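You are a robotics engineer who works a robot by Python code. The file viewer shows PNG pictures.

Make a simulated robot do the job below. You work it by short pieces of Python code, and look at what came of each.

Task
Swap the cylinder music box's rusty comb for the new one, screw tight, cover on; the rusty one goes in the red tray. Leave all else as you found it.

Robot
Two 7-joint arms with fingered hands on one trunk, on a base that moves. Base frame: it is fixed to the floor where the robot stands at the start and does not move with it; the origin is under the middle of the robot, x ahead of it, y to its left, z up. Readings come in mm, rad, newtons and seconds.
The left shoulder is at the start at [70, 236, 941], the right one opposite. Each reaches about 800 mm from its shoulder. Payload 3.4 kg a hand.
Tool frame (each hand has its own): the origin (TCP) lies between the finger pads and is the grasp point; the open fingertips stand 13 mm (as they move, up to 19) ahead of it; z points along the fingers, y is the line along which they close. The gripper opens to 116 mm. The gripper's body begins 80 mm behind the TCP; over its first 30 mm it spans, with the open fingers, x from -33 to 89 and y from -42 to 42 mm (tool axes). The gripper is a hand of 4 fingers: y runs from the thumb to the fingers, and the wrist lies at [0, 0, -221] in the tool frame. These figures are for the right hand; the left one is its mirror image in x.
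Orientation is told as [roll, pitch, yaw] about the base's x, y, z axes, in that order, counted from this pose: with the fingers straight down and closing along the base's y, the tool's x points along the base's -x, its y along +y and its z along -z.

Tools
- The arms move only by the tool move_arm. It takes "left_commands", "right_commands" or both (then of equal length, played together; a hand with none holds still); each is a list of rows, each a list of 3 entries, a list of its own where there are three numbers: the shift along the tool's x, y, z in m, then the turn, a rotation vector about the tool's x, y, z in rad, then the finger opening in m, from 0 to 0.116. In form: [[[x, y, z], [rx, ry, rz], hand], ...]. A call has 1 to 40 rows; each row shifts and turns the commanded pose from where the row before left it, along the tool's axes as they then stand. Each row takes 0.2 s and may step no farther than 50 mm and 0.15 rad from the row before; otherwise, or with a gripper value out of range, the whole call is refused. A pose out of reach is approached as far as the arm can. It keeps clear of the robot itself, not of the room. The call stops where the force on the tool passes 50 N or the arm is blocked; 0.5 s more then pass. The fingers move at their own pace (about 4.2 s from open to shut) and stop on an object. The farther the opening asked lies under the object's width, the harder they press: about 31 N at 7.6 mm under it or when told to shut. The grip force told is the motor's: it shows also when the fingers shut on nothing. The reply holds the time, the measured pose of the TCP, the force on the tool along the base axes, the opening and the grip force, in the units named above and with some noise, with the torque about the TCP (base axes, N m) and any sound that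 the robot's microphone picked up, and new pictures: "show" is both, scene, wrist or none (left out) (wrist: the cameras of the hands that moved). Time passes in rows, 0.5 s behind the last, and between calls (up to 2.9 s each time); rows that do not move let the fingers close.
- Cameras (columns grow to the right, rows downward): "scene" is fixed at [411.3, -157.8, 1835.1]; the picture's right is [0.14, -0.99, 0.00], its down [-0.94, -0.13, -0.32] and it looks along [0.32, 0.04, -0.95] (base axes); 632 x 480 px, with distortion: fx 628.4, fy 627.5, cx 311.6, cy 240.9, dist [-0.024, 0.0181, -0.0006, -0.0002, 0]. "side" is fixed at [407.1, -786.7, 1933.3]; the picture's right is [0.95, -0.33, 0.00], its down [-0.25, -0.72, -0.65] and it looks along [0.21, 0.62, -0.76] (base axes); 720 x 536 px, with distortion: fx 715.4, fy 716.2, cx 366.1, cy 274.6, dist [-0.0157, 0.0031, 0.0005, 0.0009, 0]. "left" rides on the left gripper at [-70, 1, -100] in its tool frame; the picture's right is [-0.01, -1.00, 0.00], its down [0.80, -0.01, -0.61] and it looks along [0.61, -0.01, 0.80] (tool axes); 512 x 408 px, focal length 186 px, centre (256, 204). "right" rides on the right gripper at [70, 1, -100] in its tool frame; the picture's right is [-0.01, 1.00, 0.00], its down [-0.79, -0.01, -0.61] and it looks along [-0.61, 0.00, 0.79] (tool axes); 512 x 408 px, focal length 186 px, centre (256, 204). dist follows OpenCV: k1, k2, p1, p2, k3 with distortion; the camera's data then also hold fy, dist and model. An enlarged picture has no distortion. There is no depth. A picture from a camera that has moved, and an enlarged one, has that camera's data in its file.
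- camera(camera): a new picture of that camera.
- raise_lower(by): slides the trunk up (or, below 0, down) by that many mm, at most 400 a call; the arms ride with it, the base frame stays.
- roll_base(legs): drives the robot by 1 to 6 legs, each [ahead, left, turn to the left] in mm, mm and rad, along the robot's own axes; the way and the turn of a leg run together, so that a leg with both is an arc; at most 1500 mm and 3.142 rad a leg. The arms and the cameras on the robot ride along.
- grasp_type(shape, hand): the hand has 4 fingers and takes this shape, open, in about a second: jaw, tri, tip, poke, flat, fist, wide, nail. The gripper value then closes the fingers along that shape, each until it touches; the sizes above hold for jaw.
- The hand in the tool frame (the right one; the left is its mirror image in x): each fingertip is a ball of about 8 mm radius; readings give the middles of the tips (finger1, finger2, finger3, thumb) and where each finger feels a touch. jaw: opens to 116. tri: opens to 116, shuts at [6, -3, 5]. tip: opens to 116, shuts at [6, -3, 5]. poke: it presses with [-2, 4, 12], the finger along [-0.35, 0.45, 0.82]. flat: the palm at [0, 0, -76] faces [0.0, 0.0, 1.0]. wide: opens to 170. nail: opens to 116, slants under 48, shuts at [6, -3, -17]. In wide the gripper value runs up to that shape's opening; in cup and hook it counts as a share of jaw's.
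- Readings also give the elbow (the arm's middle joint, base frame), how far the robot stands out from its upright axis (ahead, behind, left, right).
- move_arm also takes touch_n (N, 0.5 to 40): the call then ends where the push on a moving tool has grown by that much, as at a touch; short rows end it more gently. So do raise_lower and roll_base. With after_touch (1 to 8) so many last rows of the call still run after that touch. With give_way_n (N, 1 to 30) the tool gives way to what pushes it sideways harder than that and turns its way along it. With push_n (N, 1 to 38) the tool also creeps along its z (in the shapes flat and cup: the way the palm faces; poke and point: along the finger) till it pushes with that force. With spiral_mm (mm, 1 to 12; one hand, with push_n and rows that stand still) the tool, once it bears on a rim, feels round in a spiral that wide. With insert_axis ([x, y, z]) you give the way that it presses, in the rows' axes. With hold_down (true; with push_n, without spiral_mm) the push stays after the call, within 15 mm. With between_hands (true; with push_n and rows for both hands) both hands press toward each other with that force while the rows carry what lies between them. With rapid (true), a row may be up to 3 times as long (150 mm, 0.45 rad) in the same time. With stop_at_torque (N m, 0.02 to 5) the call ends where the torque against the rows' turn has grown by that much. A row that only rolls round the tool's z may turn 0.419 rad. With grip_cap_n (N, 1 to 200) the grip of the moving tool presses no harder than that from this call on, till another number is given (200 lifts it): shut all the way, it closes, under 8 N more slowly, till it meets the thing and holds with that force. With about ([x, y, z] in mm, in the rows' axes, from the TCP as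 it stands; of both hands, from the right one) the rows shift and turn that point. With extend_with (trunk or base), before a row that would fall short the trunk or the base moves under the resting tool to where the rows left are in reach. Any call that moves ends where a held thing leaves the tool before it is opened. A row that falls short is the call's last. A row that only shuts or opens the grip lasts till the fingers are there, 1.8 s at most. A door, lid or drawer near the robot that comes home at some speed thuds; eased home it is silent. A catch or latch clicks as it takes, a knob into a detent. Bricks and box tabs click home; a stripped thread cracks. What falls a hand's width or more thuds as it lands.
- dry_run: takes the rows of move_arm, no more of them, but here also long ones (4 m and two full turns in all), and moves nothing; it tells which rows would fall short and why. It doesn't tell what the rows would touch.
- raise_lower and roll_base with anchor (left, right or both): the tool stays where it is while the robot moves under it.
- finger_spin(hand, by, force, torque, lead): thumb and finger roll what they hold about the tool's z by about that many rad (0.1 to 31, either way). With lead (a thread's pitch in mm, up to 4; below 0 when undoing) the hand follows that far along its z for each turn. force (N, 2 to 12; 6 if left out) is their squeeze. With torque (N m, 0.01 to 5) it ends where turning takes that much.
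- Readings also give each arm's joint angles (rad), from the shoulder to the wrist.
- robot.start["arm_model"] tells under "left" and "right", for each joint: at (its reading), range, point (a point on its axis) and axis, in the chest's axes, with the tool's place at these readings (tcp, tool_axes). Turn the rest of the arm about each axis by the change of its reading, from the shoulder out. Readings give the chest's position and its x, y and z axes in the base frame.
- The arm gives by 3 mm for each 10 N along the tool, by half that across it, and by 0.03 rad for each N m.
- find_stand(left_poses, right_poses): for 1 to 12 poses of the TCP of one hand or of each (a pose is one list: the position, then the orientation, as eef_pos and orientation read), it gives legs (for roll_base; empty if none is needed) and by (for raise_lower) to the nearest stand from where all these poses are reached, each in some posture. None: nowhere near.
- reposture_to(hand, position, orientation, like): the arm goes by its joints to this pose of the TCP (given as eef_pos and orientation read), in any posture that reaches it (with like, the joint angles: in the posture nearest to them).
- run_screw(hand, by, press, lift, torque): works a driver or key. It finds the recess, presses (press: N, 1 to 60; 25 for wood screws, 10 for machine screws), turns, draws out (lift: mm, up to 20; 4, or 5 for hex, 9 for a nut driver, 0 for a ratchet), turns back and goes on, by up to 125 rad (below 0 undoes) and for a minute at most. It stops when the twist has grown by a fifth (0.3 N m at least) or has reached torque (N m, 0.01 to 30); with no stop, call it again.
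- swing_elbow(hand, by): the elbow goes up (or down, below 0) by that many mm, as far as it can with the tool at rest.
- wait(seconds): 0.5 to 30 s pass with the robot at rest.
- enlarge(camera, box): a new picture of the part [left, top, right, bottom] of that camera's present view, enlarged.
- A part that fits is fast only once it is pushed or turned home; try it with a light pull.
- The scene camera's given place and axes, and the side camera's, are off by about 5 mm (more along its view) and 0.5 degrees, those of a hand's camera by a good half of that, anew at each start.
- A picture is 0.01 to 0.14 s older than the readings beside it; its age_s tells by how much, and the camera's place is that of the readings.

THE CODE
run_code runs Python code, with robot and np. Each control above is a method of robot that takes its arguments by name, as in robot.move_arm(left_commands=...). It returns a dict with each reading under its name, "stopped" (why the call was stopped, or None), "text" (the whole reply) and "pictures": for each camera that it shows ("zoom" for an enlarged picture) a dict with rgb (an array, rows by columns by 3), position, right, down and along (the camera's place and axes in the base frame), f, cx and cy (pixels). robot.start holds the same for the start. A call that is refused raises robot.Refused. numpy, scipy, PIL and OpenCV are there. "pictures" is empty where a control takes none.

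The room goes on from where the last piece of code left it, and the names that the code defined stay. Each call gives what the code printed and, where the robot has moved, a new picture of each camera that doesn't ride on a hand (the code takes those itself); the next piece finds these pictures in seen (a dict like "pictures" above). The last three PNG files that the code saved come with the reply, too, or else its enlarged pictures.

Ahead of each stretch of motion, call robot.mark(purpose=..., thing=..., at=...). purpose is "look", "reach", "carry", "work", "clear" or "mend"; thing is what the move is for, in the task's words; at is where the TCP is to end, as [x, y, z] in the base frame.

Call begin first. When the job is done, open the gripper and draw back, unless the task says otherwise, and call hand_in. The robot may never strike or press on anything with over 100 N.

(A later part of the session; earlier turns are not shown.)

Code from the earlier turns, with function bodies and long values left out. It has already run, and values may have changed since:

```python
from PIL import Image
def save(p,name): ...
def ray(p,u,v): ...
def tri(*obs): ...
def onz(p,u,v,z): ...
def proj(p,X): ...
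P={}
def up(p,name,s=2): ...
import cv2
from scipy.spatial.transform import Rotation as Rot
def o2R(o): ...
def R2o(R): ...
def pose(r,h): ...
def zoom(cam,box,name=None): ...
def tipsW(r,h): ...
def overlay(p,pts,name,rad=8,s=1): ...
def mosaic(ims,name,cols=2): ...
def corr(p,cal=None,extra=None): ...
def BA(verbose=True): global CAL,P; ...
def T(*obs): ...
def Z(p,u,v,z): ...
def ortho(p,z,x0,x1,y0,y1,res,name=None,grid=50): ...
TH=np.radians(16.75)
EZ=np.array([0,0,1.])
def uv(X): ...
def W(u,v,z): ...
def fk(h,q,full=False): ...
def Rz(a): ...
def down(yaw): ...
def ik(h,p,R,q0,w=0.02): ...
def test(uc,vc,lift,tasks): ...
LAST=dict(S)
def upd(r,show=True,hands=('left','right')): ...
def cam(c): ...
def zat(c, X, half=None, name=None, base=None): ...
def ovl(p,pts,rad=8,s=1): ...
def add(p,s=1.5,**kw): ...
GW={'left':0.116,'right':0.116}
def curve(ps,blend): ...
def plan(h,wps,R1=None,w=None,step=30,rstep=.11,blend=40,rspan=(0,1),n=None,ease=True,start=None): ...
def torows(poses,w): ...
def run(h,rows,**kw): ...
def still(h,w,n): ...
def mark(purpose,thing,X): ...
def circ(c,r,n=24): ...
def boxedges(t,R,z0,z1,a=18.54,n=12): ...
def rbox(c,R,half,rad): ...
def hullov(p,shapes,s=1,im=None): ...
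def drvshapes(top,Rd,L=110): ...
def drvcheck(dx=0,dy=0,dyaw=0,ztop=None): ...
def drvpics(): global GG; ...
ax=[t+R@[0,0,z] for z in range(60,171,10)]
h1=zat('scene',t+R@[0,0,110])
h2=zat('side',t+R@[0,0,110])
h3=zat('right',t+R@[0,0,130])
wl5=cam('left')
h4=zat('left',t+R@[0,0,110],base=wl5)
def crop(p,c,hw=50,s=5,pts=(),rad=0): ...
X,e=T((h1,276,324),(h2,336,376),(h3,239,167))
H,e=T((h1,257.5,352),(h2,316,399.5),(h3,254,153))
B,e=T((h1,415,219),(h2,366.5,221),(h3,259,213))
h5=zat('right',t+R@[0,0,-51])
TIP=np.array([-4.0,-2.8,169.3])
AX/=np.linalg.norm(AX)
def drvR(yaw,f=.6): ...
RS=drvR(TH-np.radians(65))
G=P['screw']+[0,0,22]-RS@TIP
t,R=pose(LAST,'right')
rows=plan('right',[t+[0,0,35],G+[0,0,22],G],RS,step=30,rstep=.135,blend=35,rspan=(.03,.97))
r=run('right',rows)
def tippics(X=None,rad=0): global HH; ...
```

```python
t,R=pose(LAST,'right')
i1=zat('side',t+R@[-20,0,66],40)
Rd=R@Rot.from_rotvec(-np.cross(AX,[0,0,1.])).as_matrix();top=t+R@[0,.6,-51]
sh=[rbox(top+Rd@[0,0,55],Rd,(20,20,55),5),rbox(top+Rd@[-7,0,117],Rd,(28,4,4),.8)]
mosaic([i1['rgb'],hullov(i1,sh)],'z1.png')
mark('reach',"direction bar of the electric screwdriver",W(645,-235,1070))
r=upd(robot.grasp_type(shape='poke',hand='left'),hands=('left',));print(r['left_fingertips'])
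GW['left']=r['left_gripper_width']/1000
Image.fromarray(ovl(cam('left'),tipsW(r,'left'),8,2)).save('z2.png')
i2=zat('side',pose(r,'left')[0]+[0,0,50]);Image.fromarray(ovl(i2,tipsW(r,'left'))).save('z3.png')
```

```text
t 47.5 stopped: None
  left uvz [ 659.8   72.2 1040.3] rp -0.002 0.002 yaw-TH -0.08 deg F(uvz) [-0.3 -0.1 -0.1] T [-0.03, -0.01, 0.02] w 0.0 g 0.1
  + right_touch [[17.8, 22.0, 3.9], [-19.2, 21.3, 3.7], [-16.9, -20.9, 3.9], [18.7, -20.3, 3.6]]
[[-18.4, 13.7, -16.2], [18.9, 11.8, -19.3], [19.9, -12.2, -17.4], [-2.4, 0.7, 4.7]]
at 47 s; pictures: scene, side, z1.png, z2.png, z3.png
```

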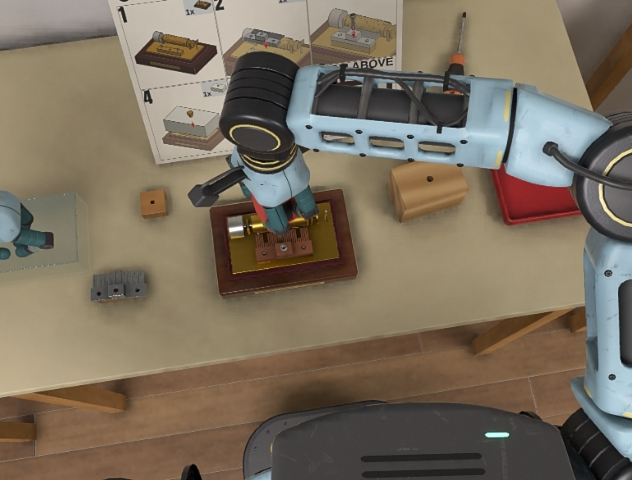

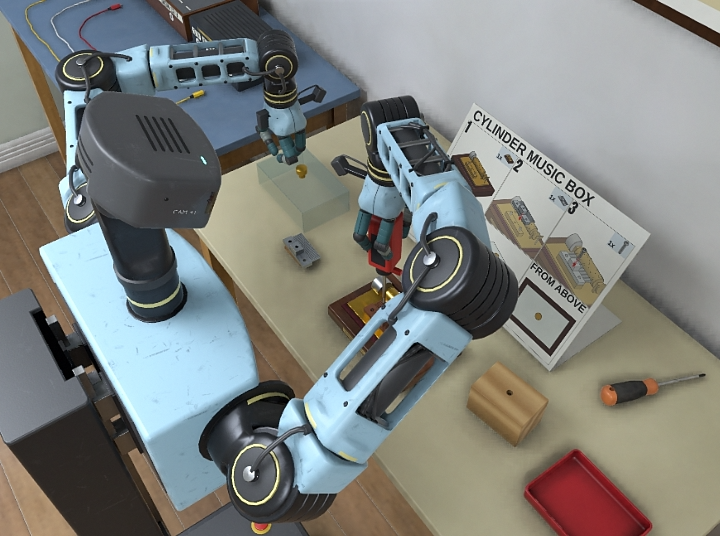

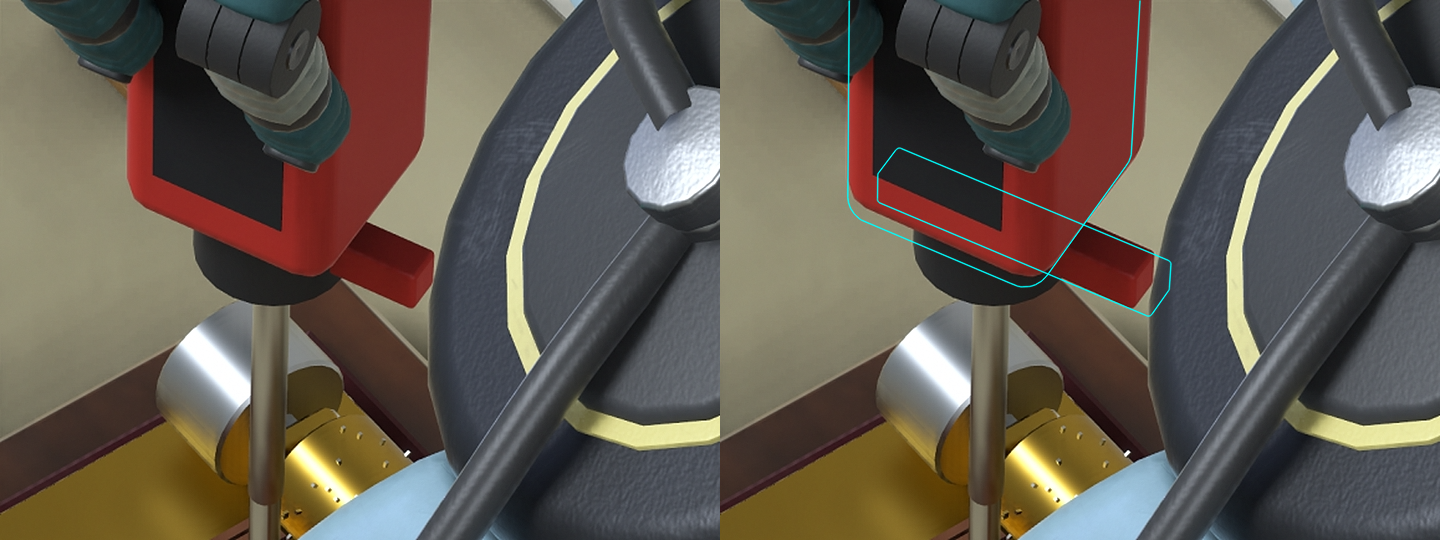

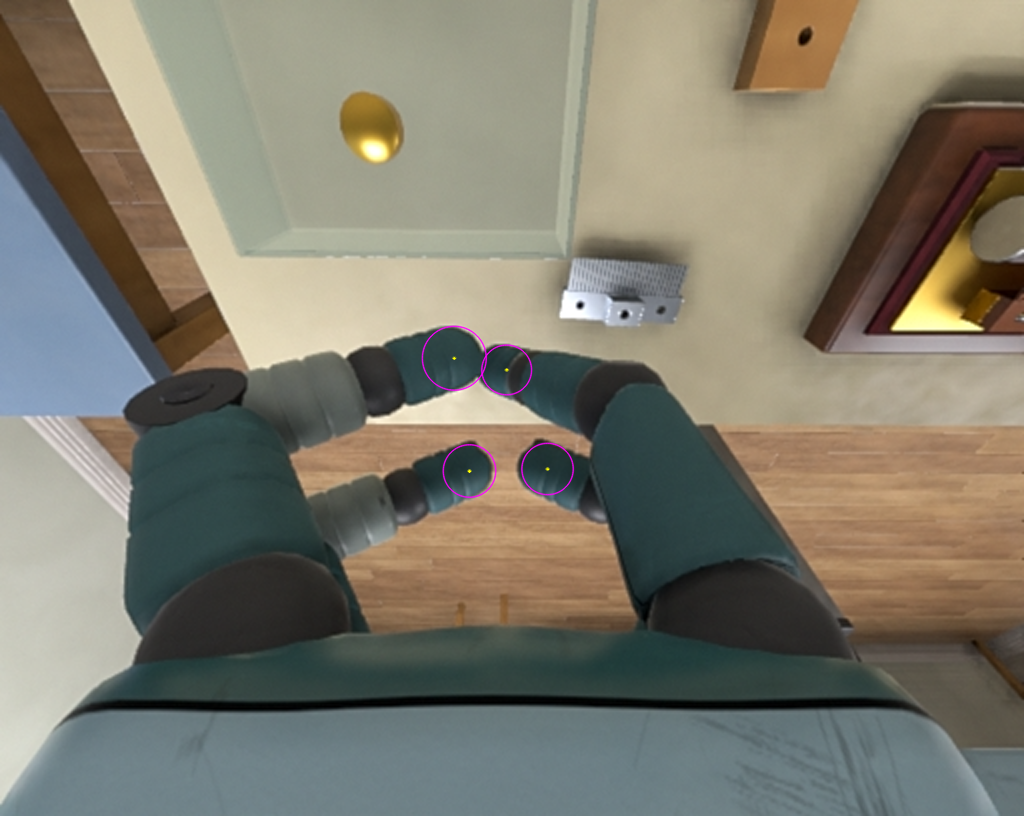

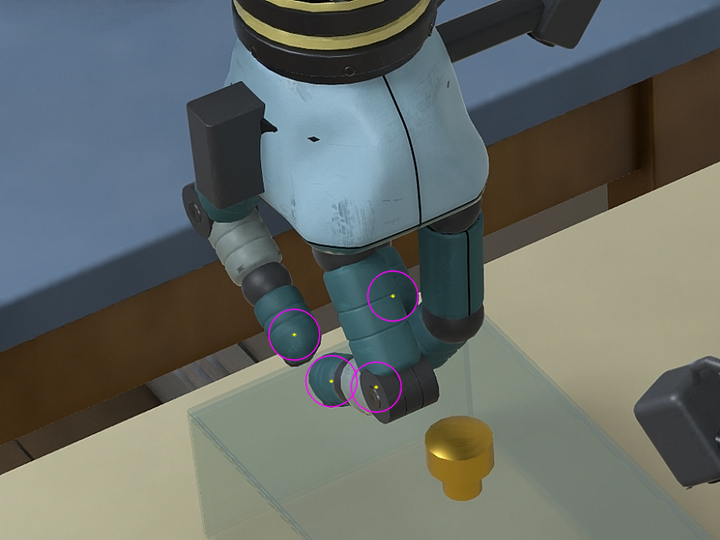

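```python
def chest():
    return np.array(LAST['chest position']),np.array(LAST['chest axes']).T
def ikw(h,p,R,q0=None):
    c,Rc=chest();q,e,m=ik(h,Rc.T@(p-c),Rc.T@R,np.array(LAST[h+'_joint angles']) if q0 is None else q0,w=.1)
    return np.round(q,2).tolist(),round(float(e),1),round(float(m),2),uv(Rc@fk(h,q,True)[2][3]+c)
BALL=np.array([-2.2,.6,4.8])
def pokeR(az,beta):
    # az: base azimuth in which the bar's end faces
    n=np.array([np.cos(az),np.sin(az),0]);z=-n*np.cos(beta)-EZ*np.sin(beta);x=-n*np.sin(beta)+EZ*np.cos(beta)
    return np.array([x,np.cross(z,x),z]).T
for az in(55,70,85,100):
    Rr=drvR(TH+np.radians(az));Gr=P['screw']+[0,0,22]-Rr@TIP
    Rl=pokeR(TH+np.radians(az),np.radians(35));Gl=Gr+Rr@[-34-8-15,-1,66]-Rl@BALL
    print(az,ikw('right',Gr,Rr),'\n   ',ikw('left',Gl,Rl))
```

```text
55 ([1.97, 0.13, -1.63, 1.48, 1.98, -1.61, -1.19], 0.0, 0.39, array([ 539.8, -564.1, 1327.8])) 
    ([1.48, 0.72, -1.51, 1.36, -0.68, 1.54, -0.0], 0.0, 0.46, array([ 509. ,   76. , 1200.7]))
70 ([1.97, 0.13, -1.63, 1.47, 1.98, -1.62, -1.45], 0.0, 0.39, array([ 539.7, -563.8, 1328. ])) 
    ([1.56, 0.96, -1.64, 1.66, -0.64, 1.24, 0.15], 0.0, 0.77, array([ 466.9,  123.4, 1216.6]))
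85 ([1.97, 0.13, -1.62, 1.47, 1.97, -1.63, -1.71], 0.0, 0.38, array([ 540.5, -563.7, 1326.2])) 
    ([1.51, 1.16, -1.59, 1.95, -0.76, 0.98, 0.4], 0.0, 0.57, array([ 420.5,  156. , 1211.7]))
100 ([1.97, 0.13, -1.62, 1.47, 1.96, -1.63, -1.97], 0.0, 0.38, array([ 540.6, -563.5, 1326. ])) 
    ([1.5, 1.33, -1.58, 2.21, -0.99, 0.73, 0.74], 0.0, 0.3, array([ 378.4,  175.1, 1212.8]))
at 47 s; pictures: none, as the robot has not moved
```

```python
def run2(lr,rr,**kw):
    n=max(len(lr),len(rr));lr=lr+still('left',lr[-1][2],n-len(lr));rr=rr+still('right',rr[-1][2],n-len(rr))
    r=robot.move_arm(left_commands=lr,right_commands=rr,**kw);GW['left']=lr[-1][2];GW['right']=rr[-1][2]
    return upd(r)
AZ=TH+np.radians(70)
RS=drvR(AZ);Gr=P['screw']+[0.5,1,23]-RS@TIP
Rl=pokeR(AZ,np.radians(35));Gl=Gr+RS@[-34-8-15,-1,66]-Rl@BALL
mark('reach',"direction bar of the electric screwdriver",Gl+RS@[15,0,0])
rr=plan('right',[Gr],RS,n=22);lr=plan('left',[Gl+RS@[-60,0,0],Gl],Rl,w=0,n=25,rspan=(0,.92))
print(robot.dry_run(left_commands=lr,right_commands=rr+still('right',0,3))['text'])
r=run2(lr,rr)
def barpics(sgn=-1):
    global HH
    t,R=pose(LAST,'right');tl,Rl_=pose(LAST,'left');E=t+R@[sgn*34,-1,66];b=tl+Rl_@BALL
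    wl=cam('left')
    HH=[zat('scene',E),zat('side',E),zat('left',E,base=wl),wl]
    mosaic([ovl(h,[E,b],0) for h in HH],'z1.png');print('ball in right tool frame',R.T@(b-t),LAST['left_fingertips'])
barpics()
```

```text
every row is in reach
left fingertips at the last pose, as now bent (base frame): [[677.0, 0.0, 1061.0], [678.0, -19.0, 1094.0], [702.0, -22.0, 1093.0], [689.0, -27.0, 1062.0]]
right fingertips at the last pose, as now bent (base frame): [[659.0, -100.0, 1125.0], [661.0, -62.0, 1124.0], [712.0, -65.0, 1124.0], [710.0, -103.0, 1124.0]]
t 53.1 stopped: None
  left uvz [ 654.1 -222.  1067.4] rp 0.004 0.958 yaw-TH 70.11 deg F(uvz) [-0.1 -0.9 -0.1] T [0.01, 0.02, 0.0] w 0.0 g 0.1
  right uvz [ 633.6 -275.3 1129.5] rp 0.010 0.013 yaw-TH 69.94 deg F(uvz) [-0.1 -0.2 -2.5] T [0.02, 0.03, -0.01] w 36.7 g 31.1
  + right_touch [[17.9, 21.9, 4.1], [-17.0, 20.7, 3.8], [-17.6, -20.9, 4.7], [18.7, -19.5, 4.5]]
  + left joints allow a turn about the tool's z of [3.316, -3.316]
  + right joints allow a turn about the tool's z of [4.887, -1.571]
ball in right tool frame [-55.2  -1.   65.9] [[-19.3, 12.9, -21.6], [19.3, 12.1, -21.4], [19.2, -12.8, -21.7], [-0.9, -0.1, 5.9]]
at 53 s; pictures: scene, side, z1.png
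```

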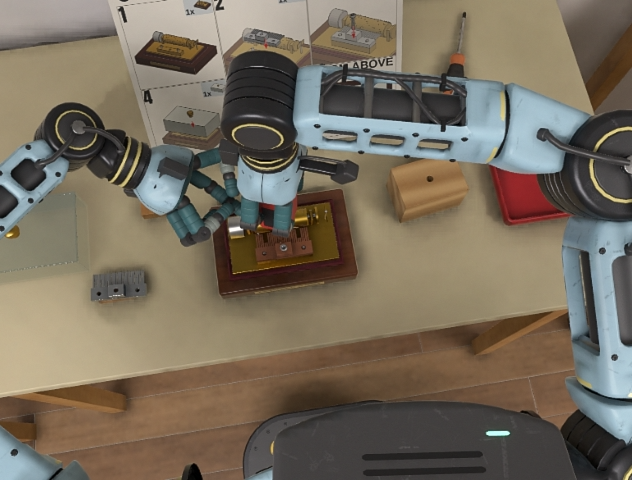

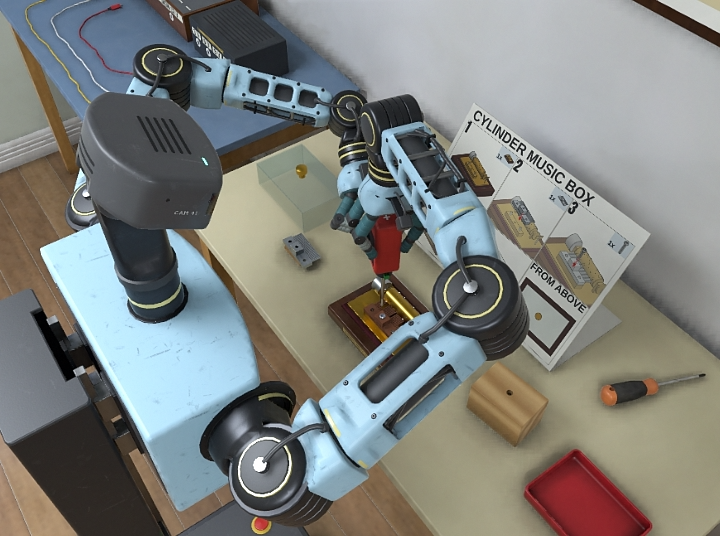

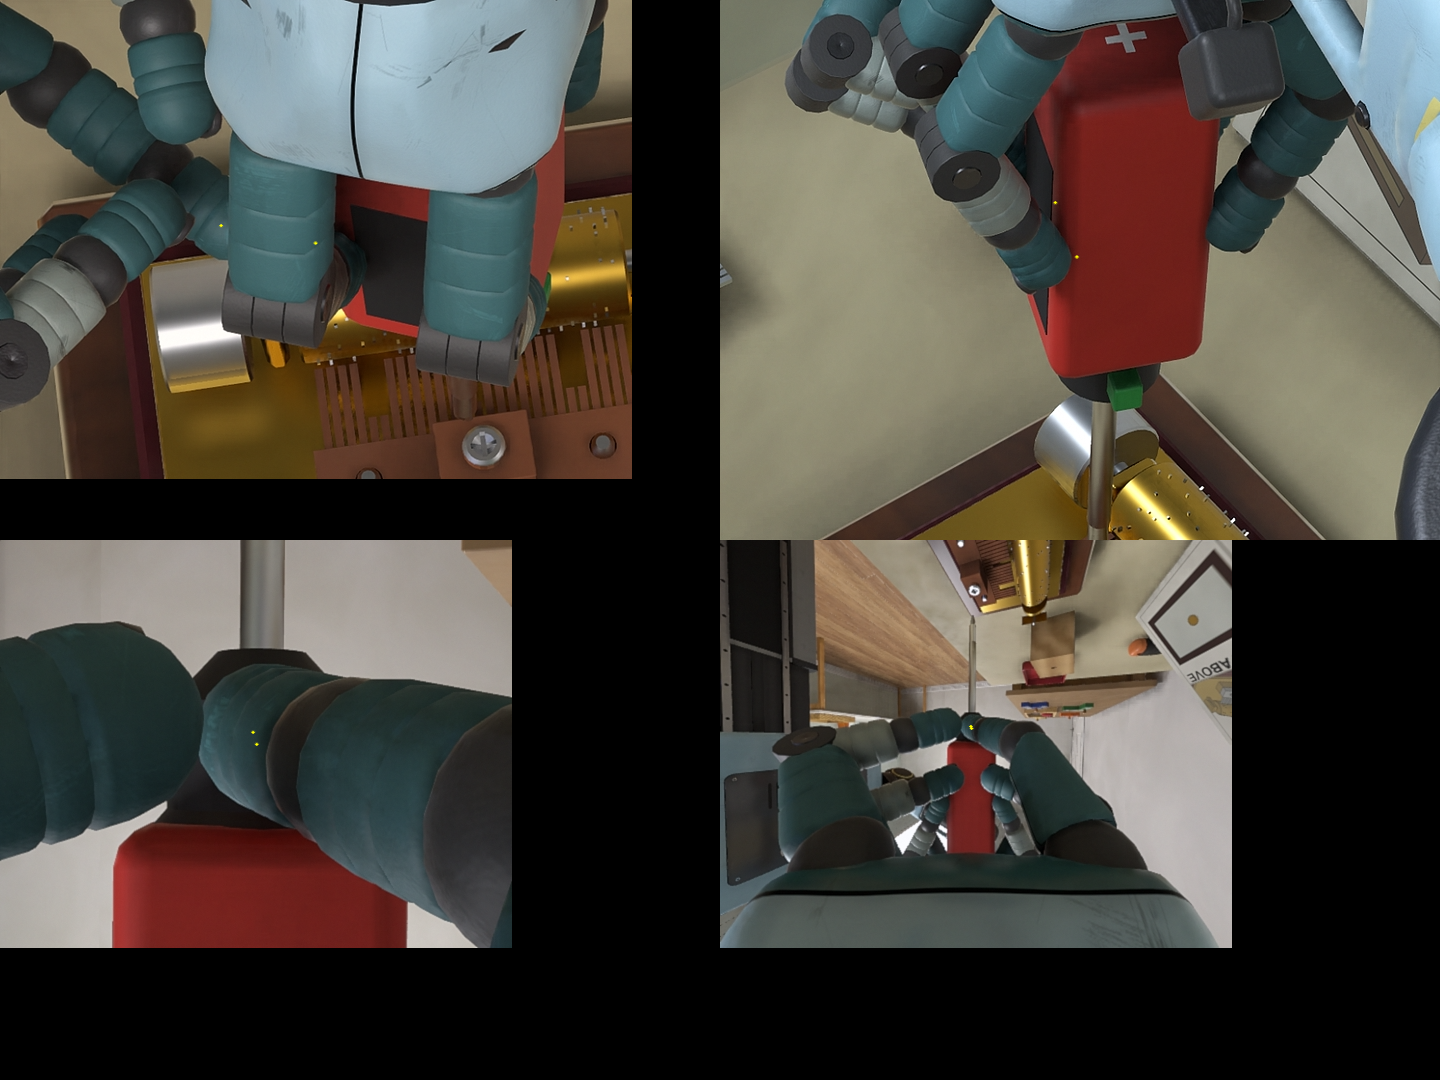

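```python
t,R=pose(LAST,'right');tl,Rl_=pose(LAST,'left')
mark('work',"direction bar of the electric screwdriver",tl+R@[26,0,0])
d=Rl_.T@R@np.array([1,0,0.])
r=run('left',[[(d*s/1000).tolist(),[0,0,0],0] for s in(4,4,4,2.5,2.5,2,2,2,1.5,1.5)],touch_n=8)
print(r['right_ft_force'],uv(np.array(r['right_eef_pos'])))
t,R=pose(LAST,'right');tl,Rl_=pose(LAST,'left');print(R.T@(tipsW(r,'left')[3]-t))
j1=zat('right',t+R@[10,0,100]);j2=zat('side',t+R@[0,0,100]);j3=zat('left',t+R@TIP);j4=zat('scene',t+R@[0,0,100])
mosaic([ovl(h,[t+R@TIP,P['screw']],0) for h in(j1,j2,j3,j4)],'z1.png')
```

```text
t 55.8 stopped: None
  left uvz [ 646.5 -245.1 1068. ] rp 0.003 0.956 yaw-TH 70.17 deg F(uvz) [2.  4.1 0.1] T [0.04, 0.01, 0.05] w 0.0 g 0.0
  + left_touch [None, None, None, [6.4, -1.4, 12.7]]
  + right_touch [[17.6, 21.3, 4.3], [-18.5, 19.8, 4.3], [-17.4, -21.4, 4.9], [18.9, -21.0, 4.3]]
  + left joints allow a turn about the tool's z of [3.316, -3.316]
  + heard click
[-0.3, -4.1, -1.9] [ 634.  -277.9 1128.8]
[-32.6  -0.2  64.4]
at 56 s; pictures: scene, side, z1.png
```

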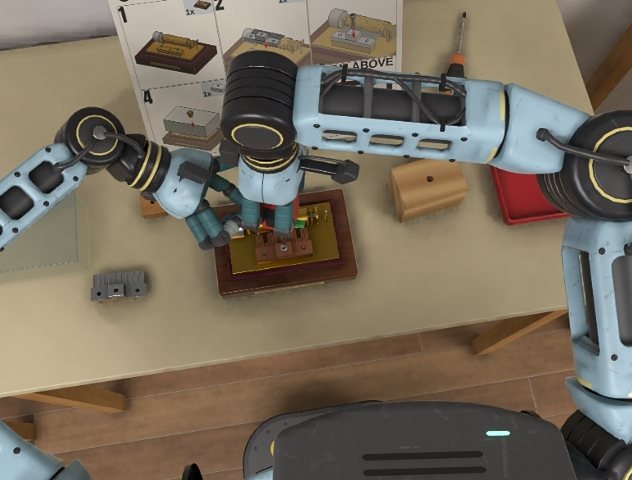

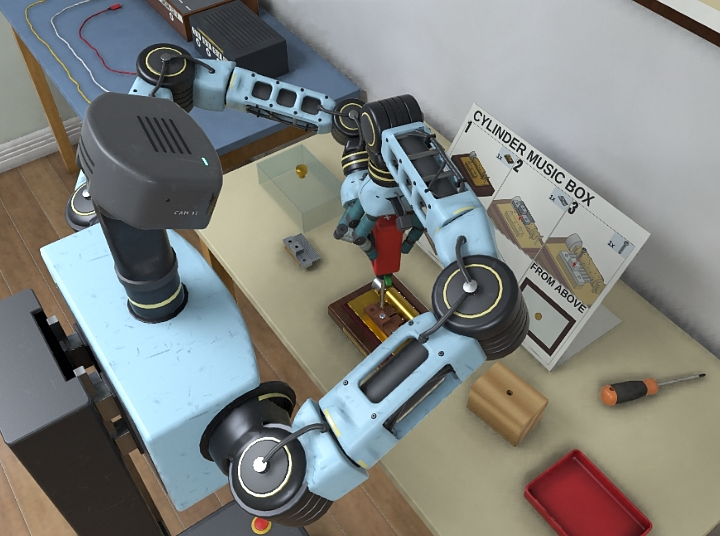

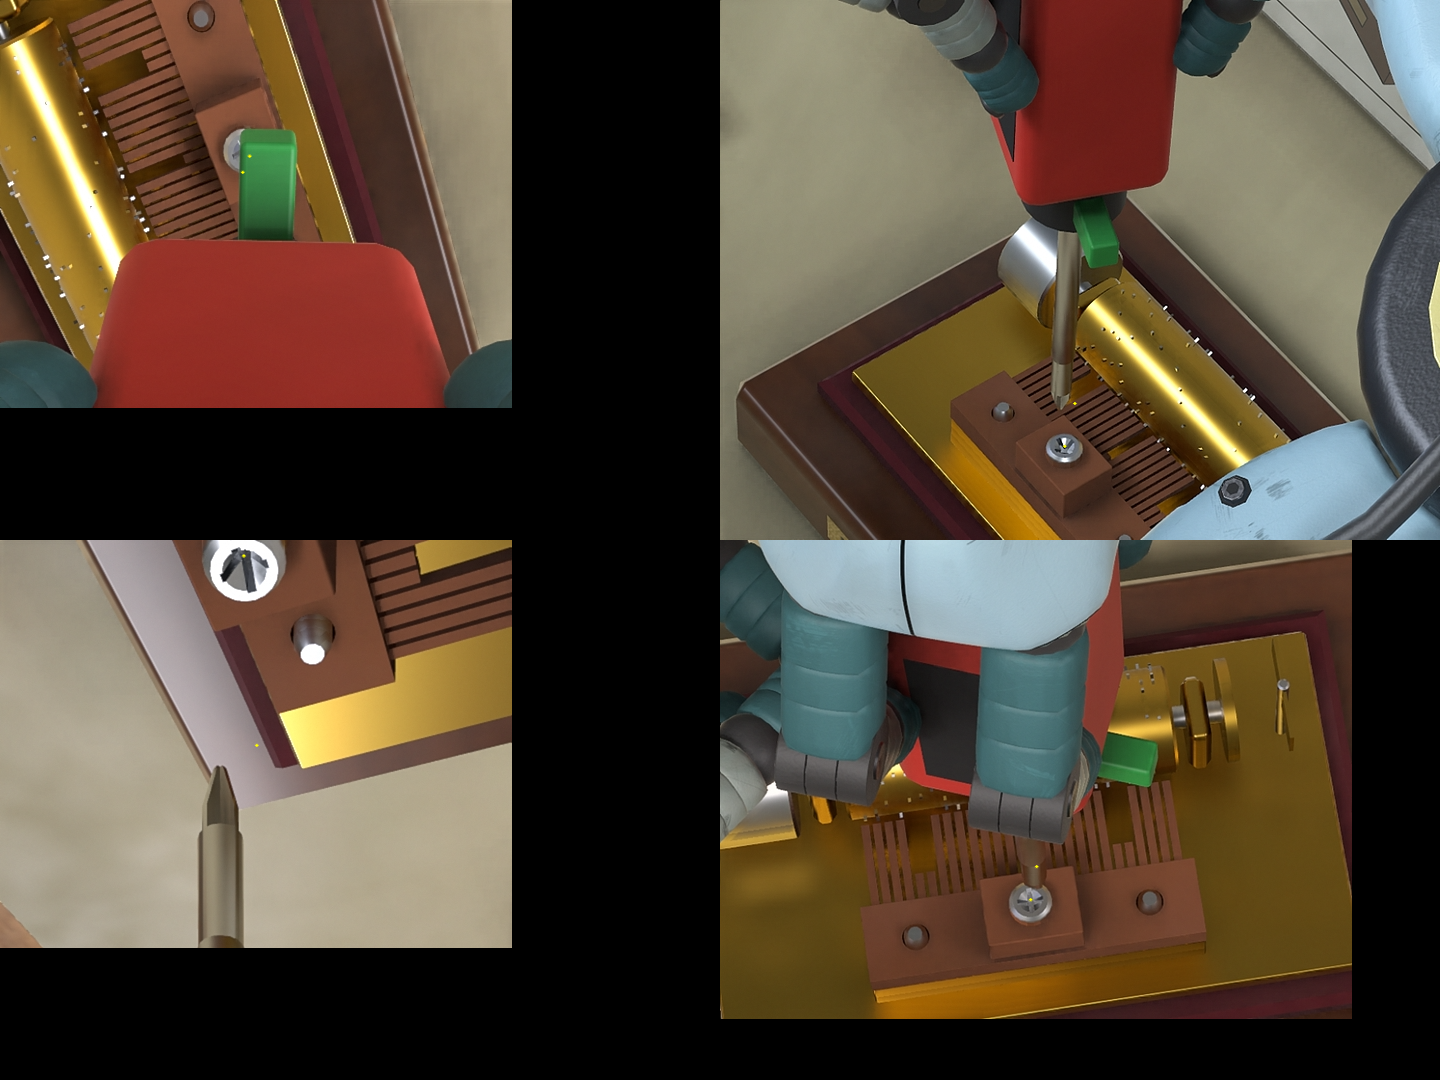

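```python
t,R=pose(LAST,'right');tl,Rl_=pose(LAST,'left')
nh=np.array([np.cos(AZ),np.sin(AZ),0])
mark('clear',"direction bar of the electric screwdriver",tl+nh*65-[0,0,40])
r=run('left',plan('left',[tl+nh*25,tl+nh*65-[0,0,40]],None,step=18,blend=20))
def tippics(X=None,rad=0,crops=True):
    global HH
    t,R=pose(LAST,'right');tp=t+R@TIP
    X=P['screw'] if X is None else X
    HH=[zat('scene',tp+[0,0,20]),zat('side',tp+[0,0,20]),zat('left',tp),zat('right',tp)]
    mosaic([ovl(h,[tp,X],rad) for h in HH],'z1.png');print('tip-screw uvz',uv(tp-X))
    if crops: mosaic([crop(h,proj(corr(h),(tp+X)/2),hw=80 if i==2 else 48,s=3 if i==2 else 5,pts=[tp,X]) for i,h in enumerate(HH[:3])],'z2.png',3)
tippics()
```

```text
t 57.6 stopped: None
  left uvz [ 667.8 -184.8 1029. ] rp 0.006 0.960 yaw-TH 70.11 deg F(uvz) [ 0.1 -0.4  0.4] T [-0.01, 0.04, 0.0] w 0.0 g 0.1
  + right_touch [[17.7, 21.2, 4.0], [-17.4, 19.9, 3.4], [-17.2, -22.4, 5.4], [18.0, -21.2, 3.9]]
  + left joints allow a turn about the tool's z of [3.142, -3.316]
tip-screw uvz [ 0.8  0.3 22.6]
at 58 s; pictures: scene, side, z1.png, z2.png
```

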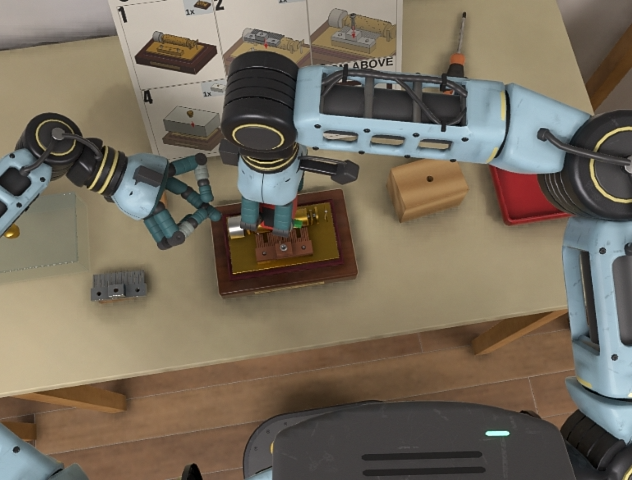

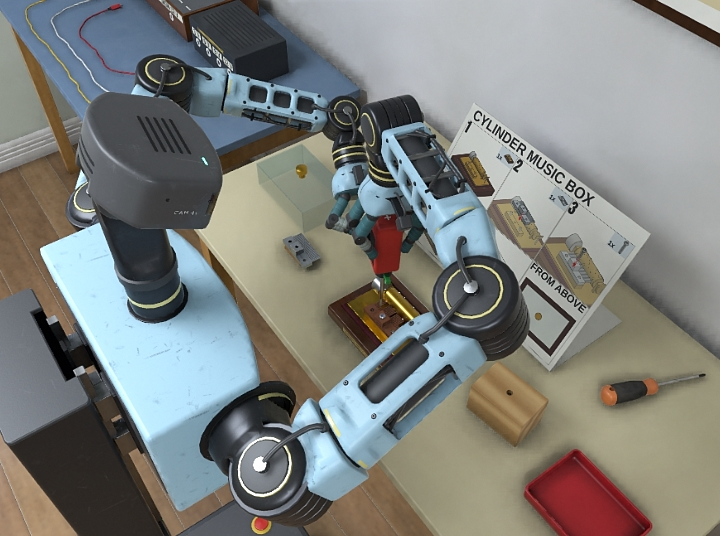

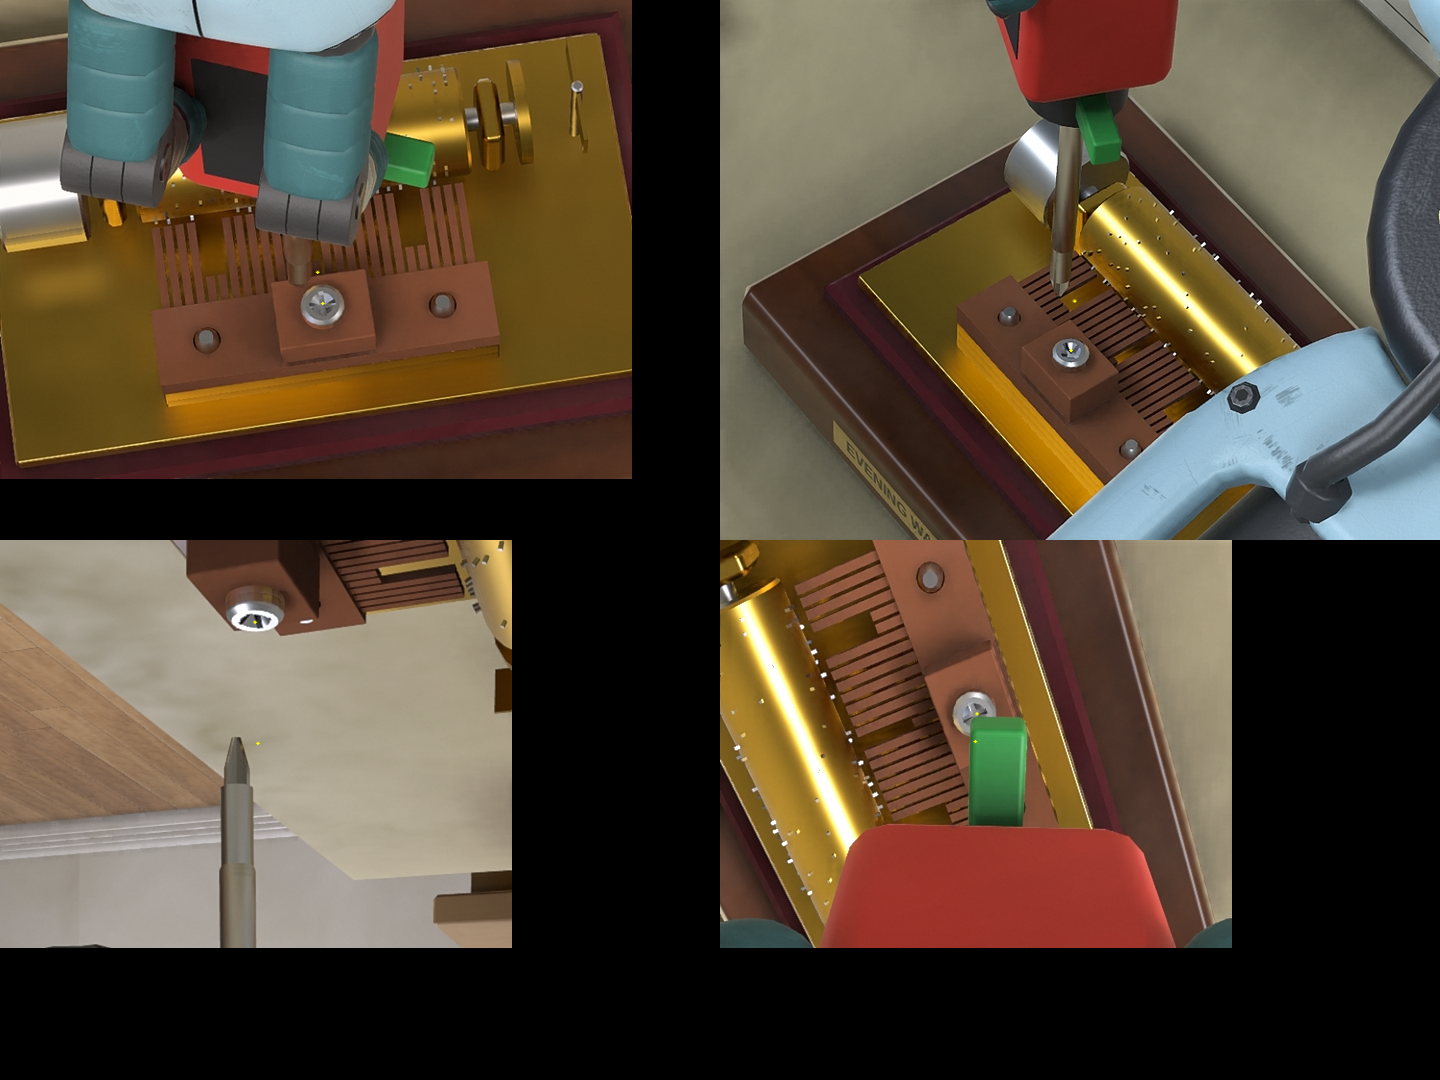

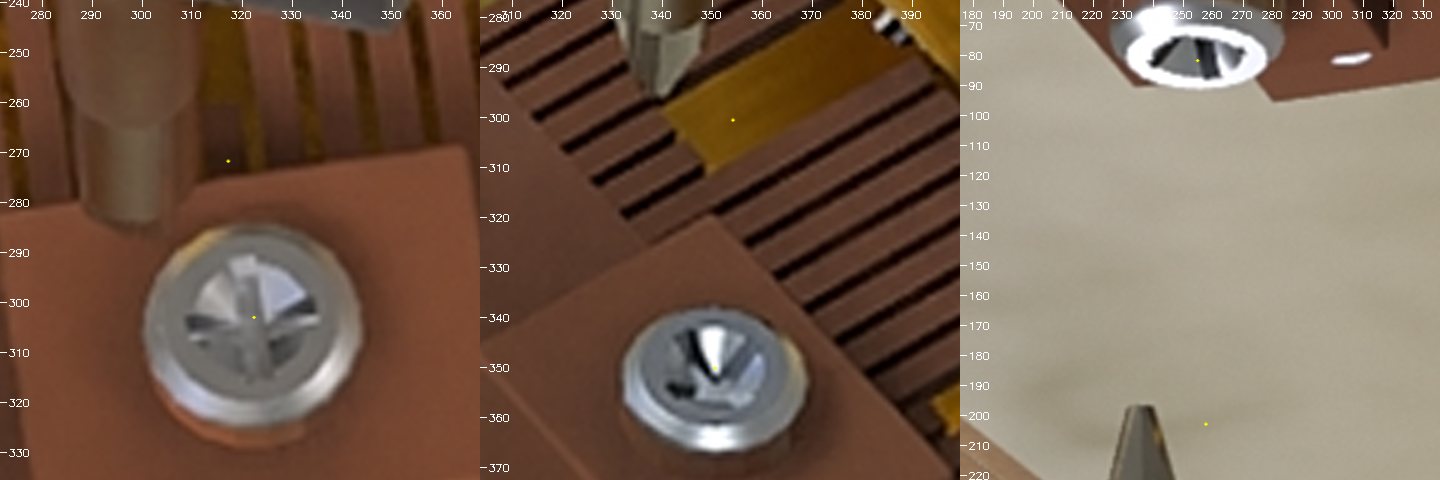

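```python
t,R=pose(LAST,'right')
X,e=T((HH[0],299,283),(HH[1],339.5,294.5),(HH[2],235.5,196.5));TIP=R.T@(X-t);print(uv(X-P['screw']),e,TIP)
AX=TIP-[-1,0,4];AX/=np.linalg.norm(AX);print(np.degrees(AX[:2]))
RS=drvR(AZ,.7);G=P['screw']+[0,0,6]-RS@TIP
mark('reach','screw',G)
r=run('right',plan('right',[G],RS,n=5))
tippics()
```

```text
[-1.6  4.8 22.6] [0.22, 0.35, 0.32] [ -7.4   1.  169.3]
[-2.2  0.3]
t 59.1 stopped: None
  right uvz [ 634.7 -275.7 1112.9] rp -0.002 0.025 yaw-TH 69.88 deg F(uvz) [ 0.6 -0.6 -3.8] T [-0.02, 0.03, -0.01] w 36.2 g 30.9
  + right_touch [[17.9, 20.6, 4.2], [-17.7, 19.4, 3.8], [-17.1, -22.4, 4.3], [17.6, -21.7, 4.3]]
  + right joints allow a turn about the tool's z of [4.887, -1.571]
tip-screw uvz [0.6 2.7 6.1]
at 59 s; pictures: scene, side, z1.png, z2.png
```

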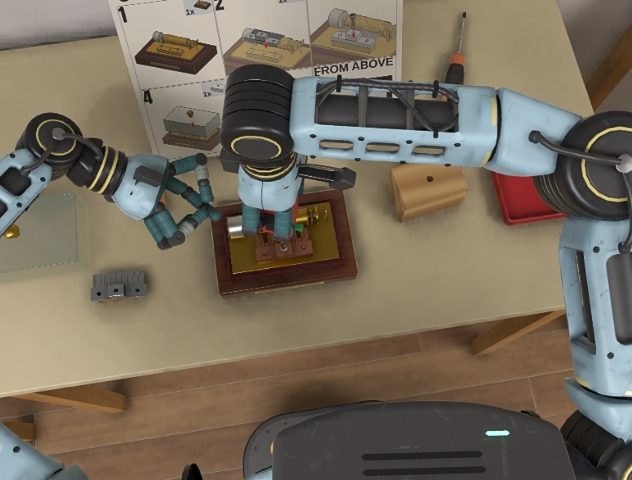

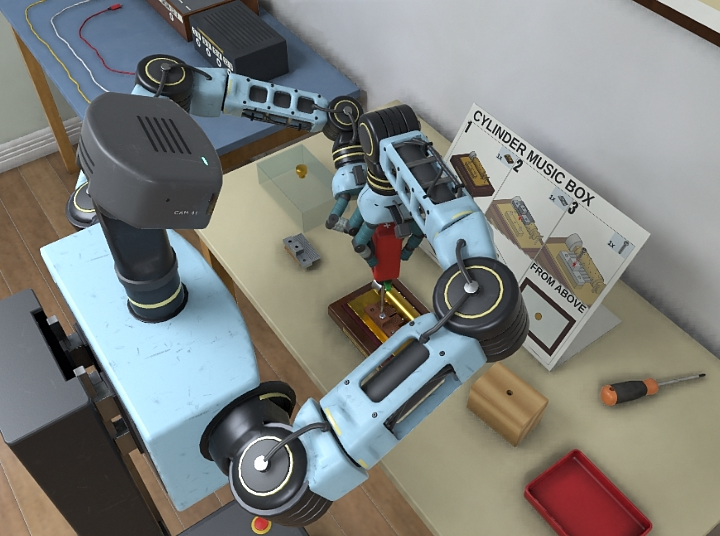

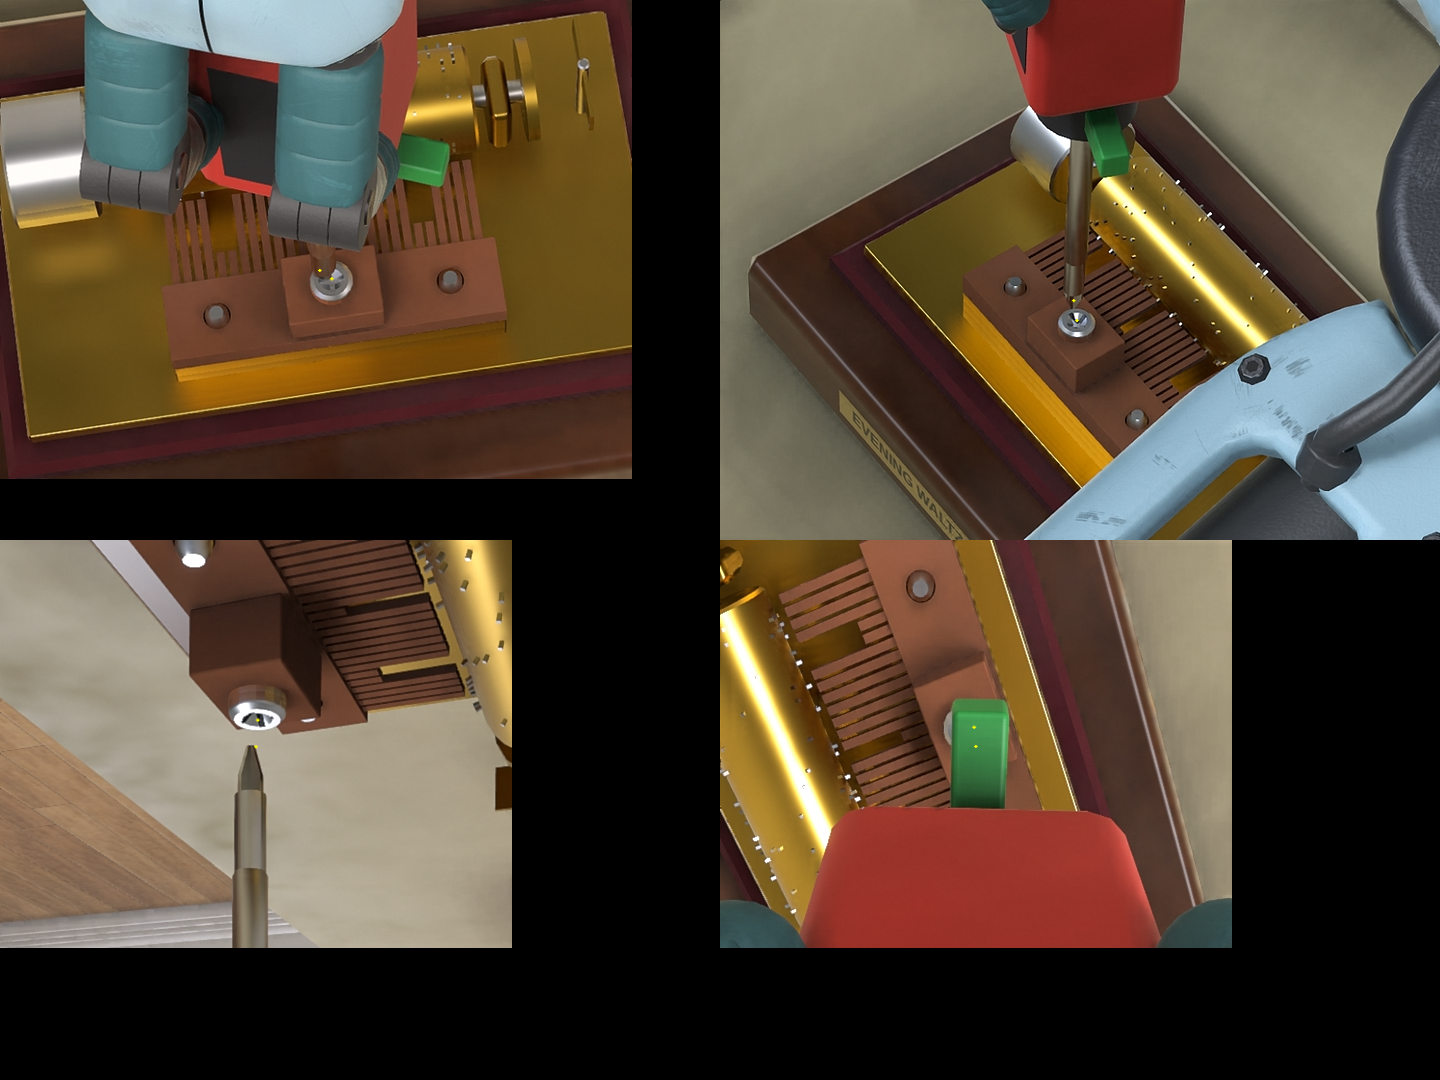

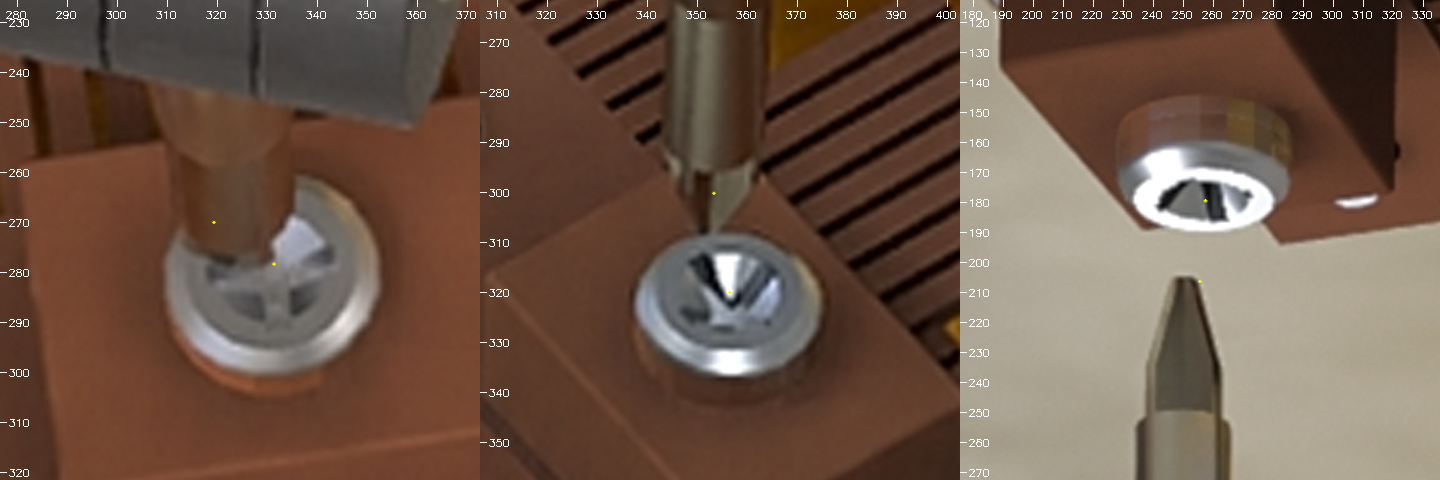

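```python
t,R=pose(LAST,'right')
X,e=T((HH[0],323,276),(HH[1],352.5,307),(HH[2],250,204.5));TIP=R.T@(X-t);off=X-P['screw'];print(uv(off),e,TIP)
mark('work','screw',t)
if np.linalg.norm(off[:2])>1.0:
    d=R.T@np.r_[-off[:2]*.9,-0.5]/1000
    r=run('right',[[d.tolist(),[0,0,0],0]])
tippics()
```

```text
[-0.7  1.7  5.1] [0.26, 0.29, 0.13] [ -6.1   1.9 170.4]
t 59.7 stopped: None
  right uvz [ 635.2 -277.4 1111. ] rp -0.002 0.025 yaw-TH 69.88 deg F(uvz) [ 0.1 -0.6 -3.9] T [-0.04, -0.01, -0.01] w 36.2 g 30.9
  + right_touch [[18.4, 20.7, 4.4], [-18.3, 20.3, 4.4], [-16.8, -22.2, 5.6], [17.3, -20.5, 4.5]]
  + right joints allow a turn about the tool's z of [4.887, -1.571]
tip-screw uvz [-0.2 -0.   3.2]
at 60 s; pictures: scene, side, z1.png, z2.png
```

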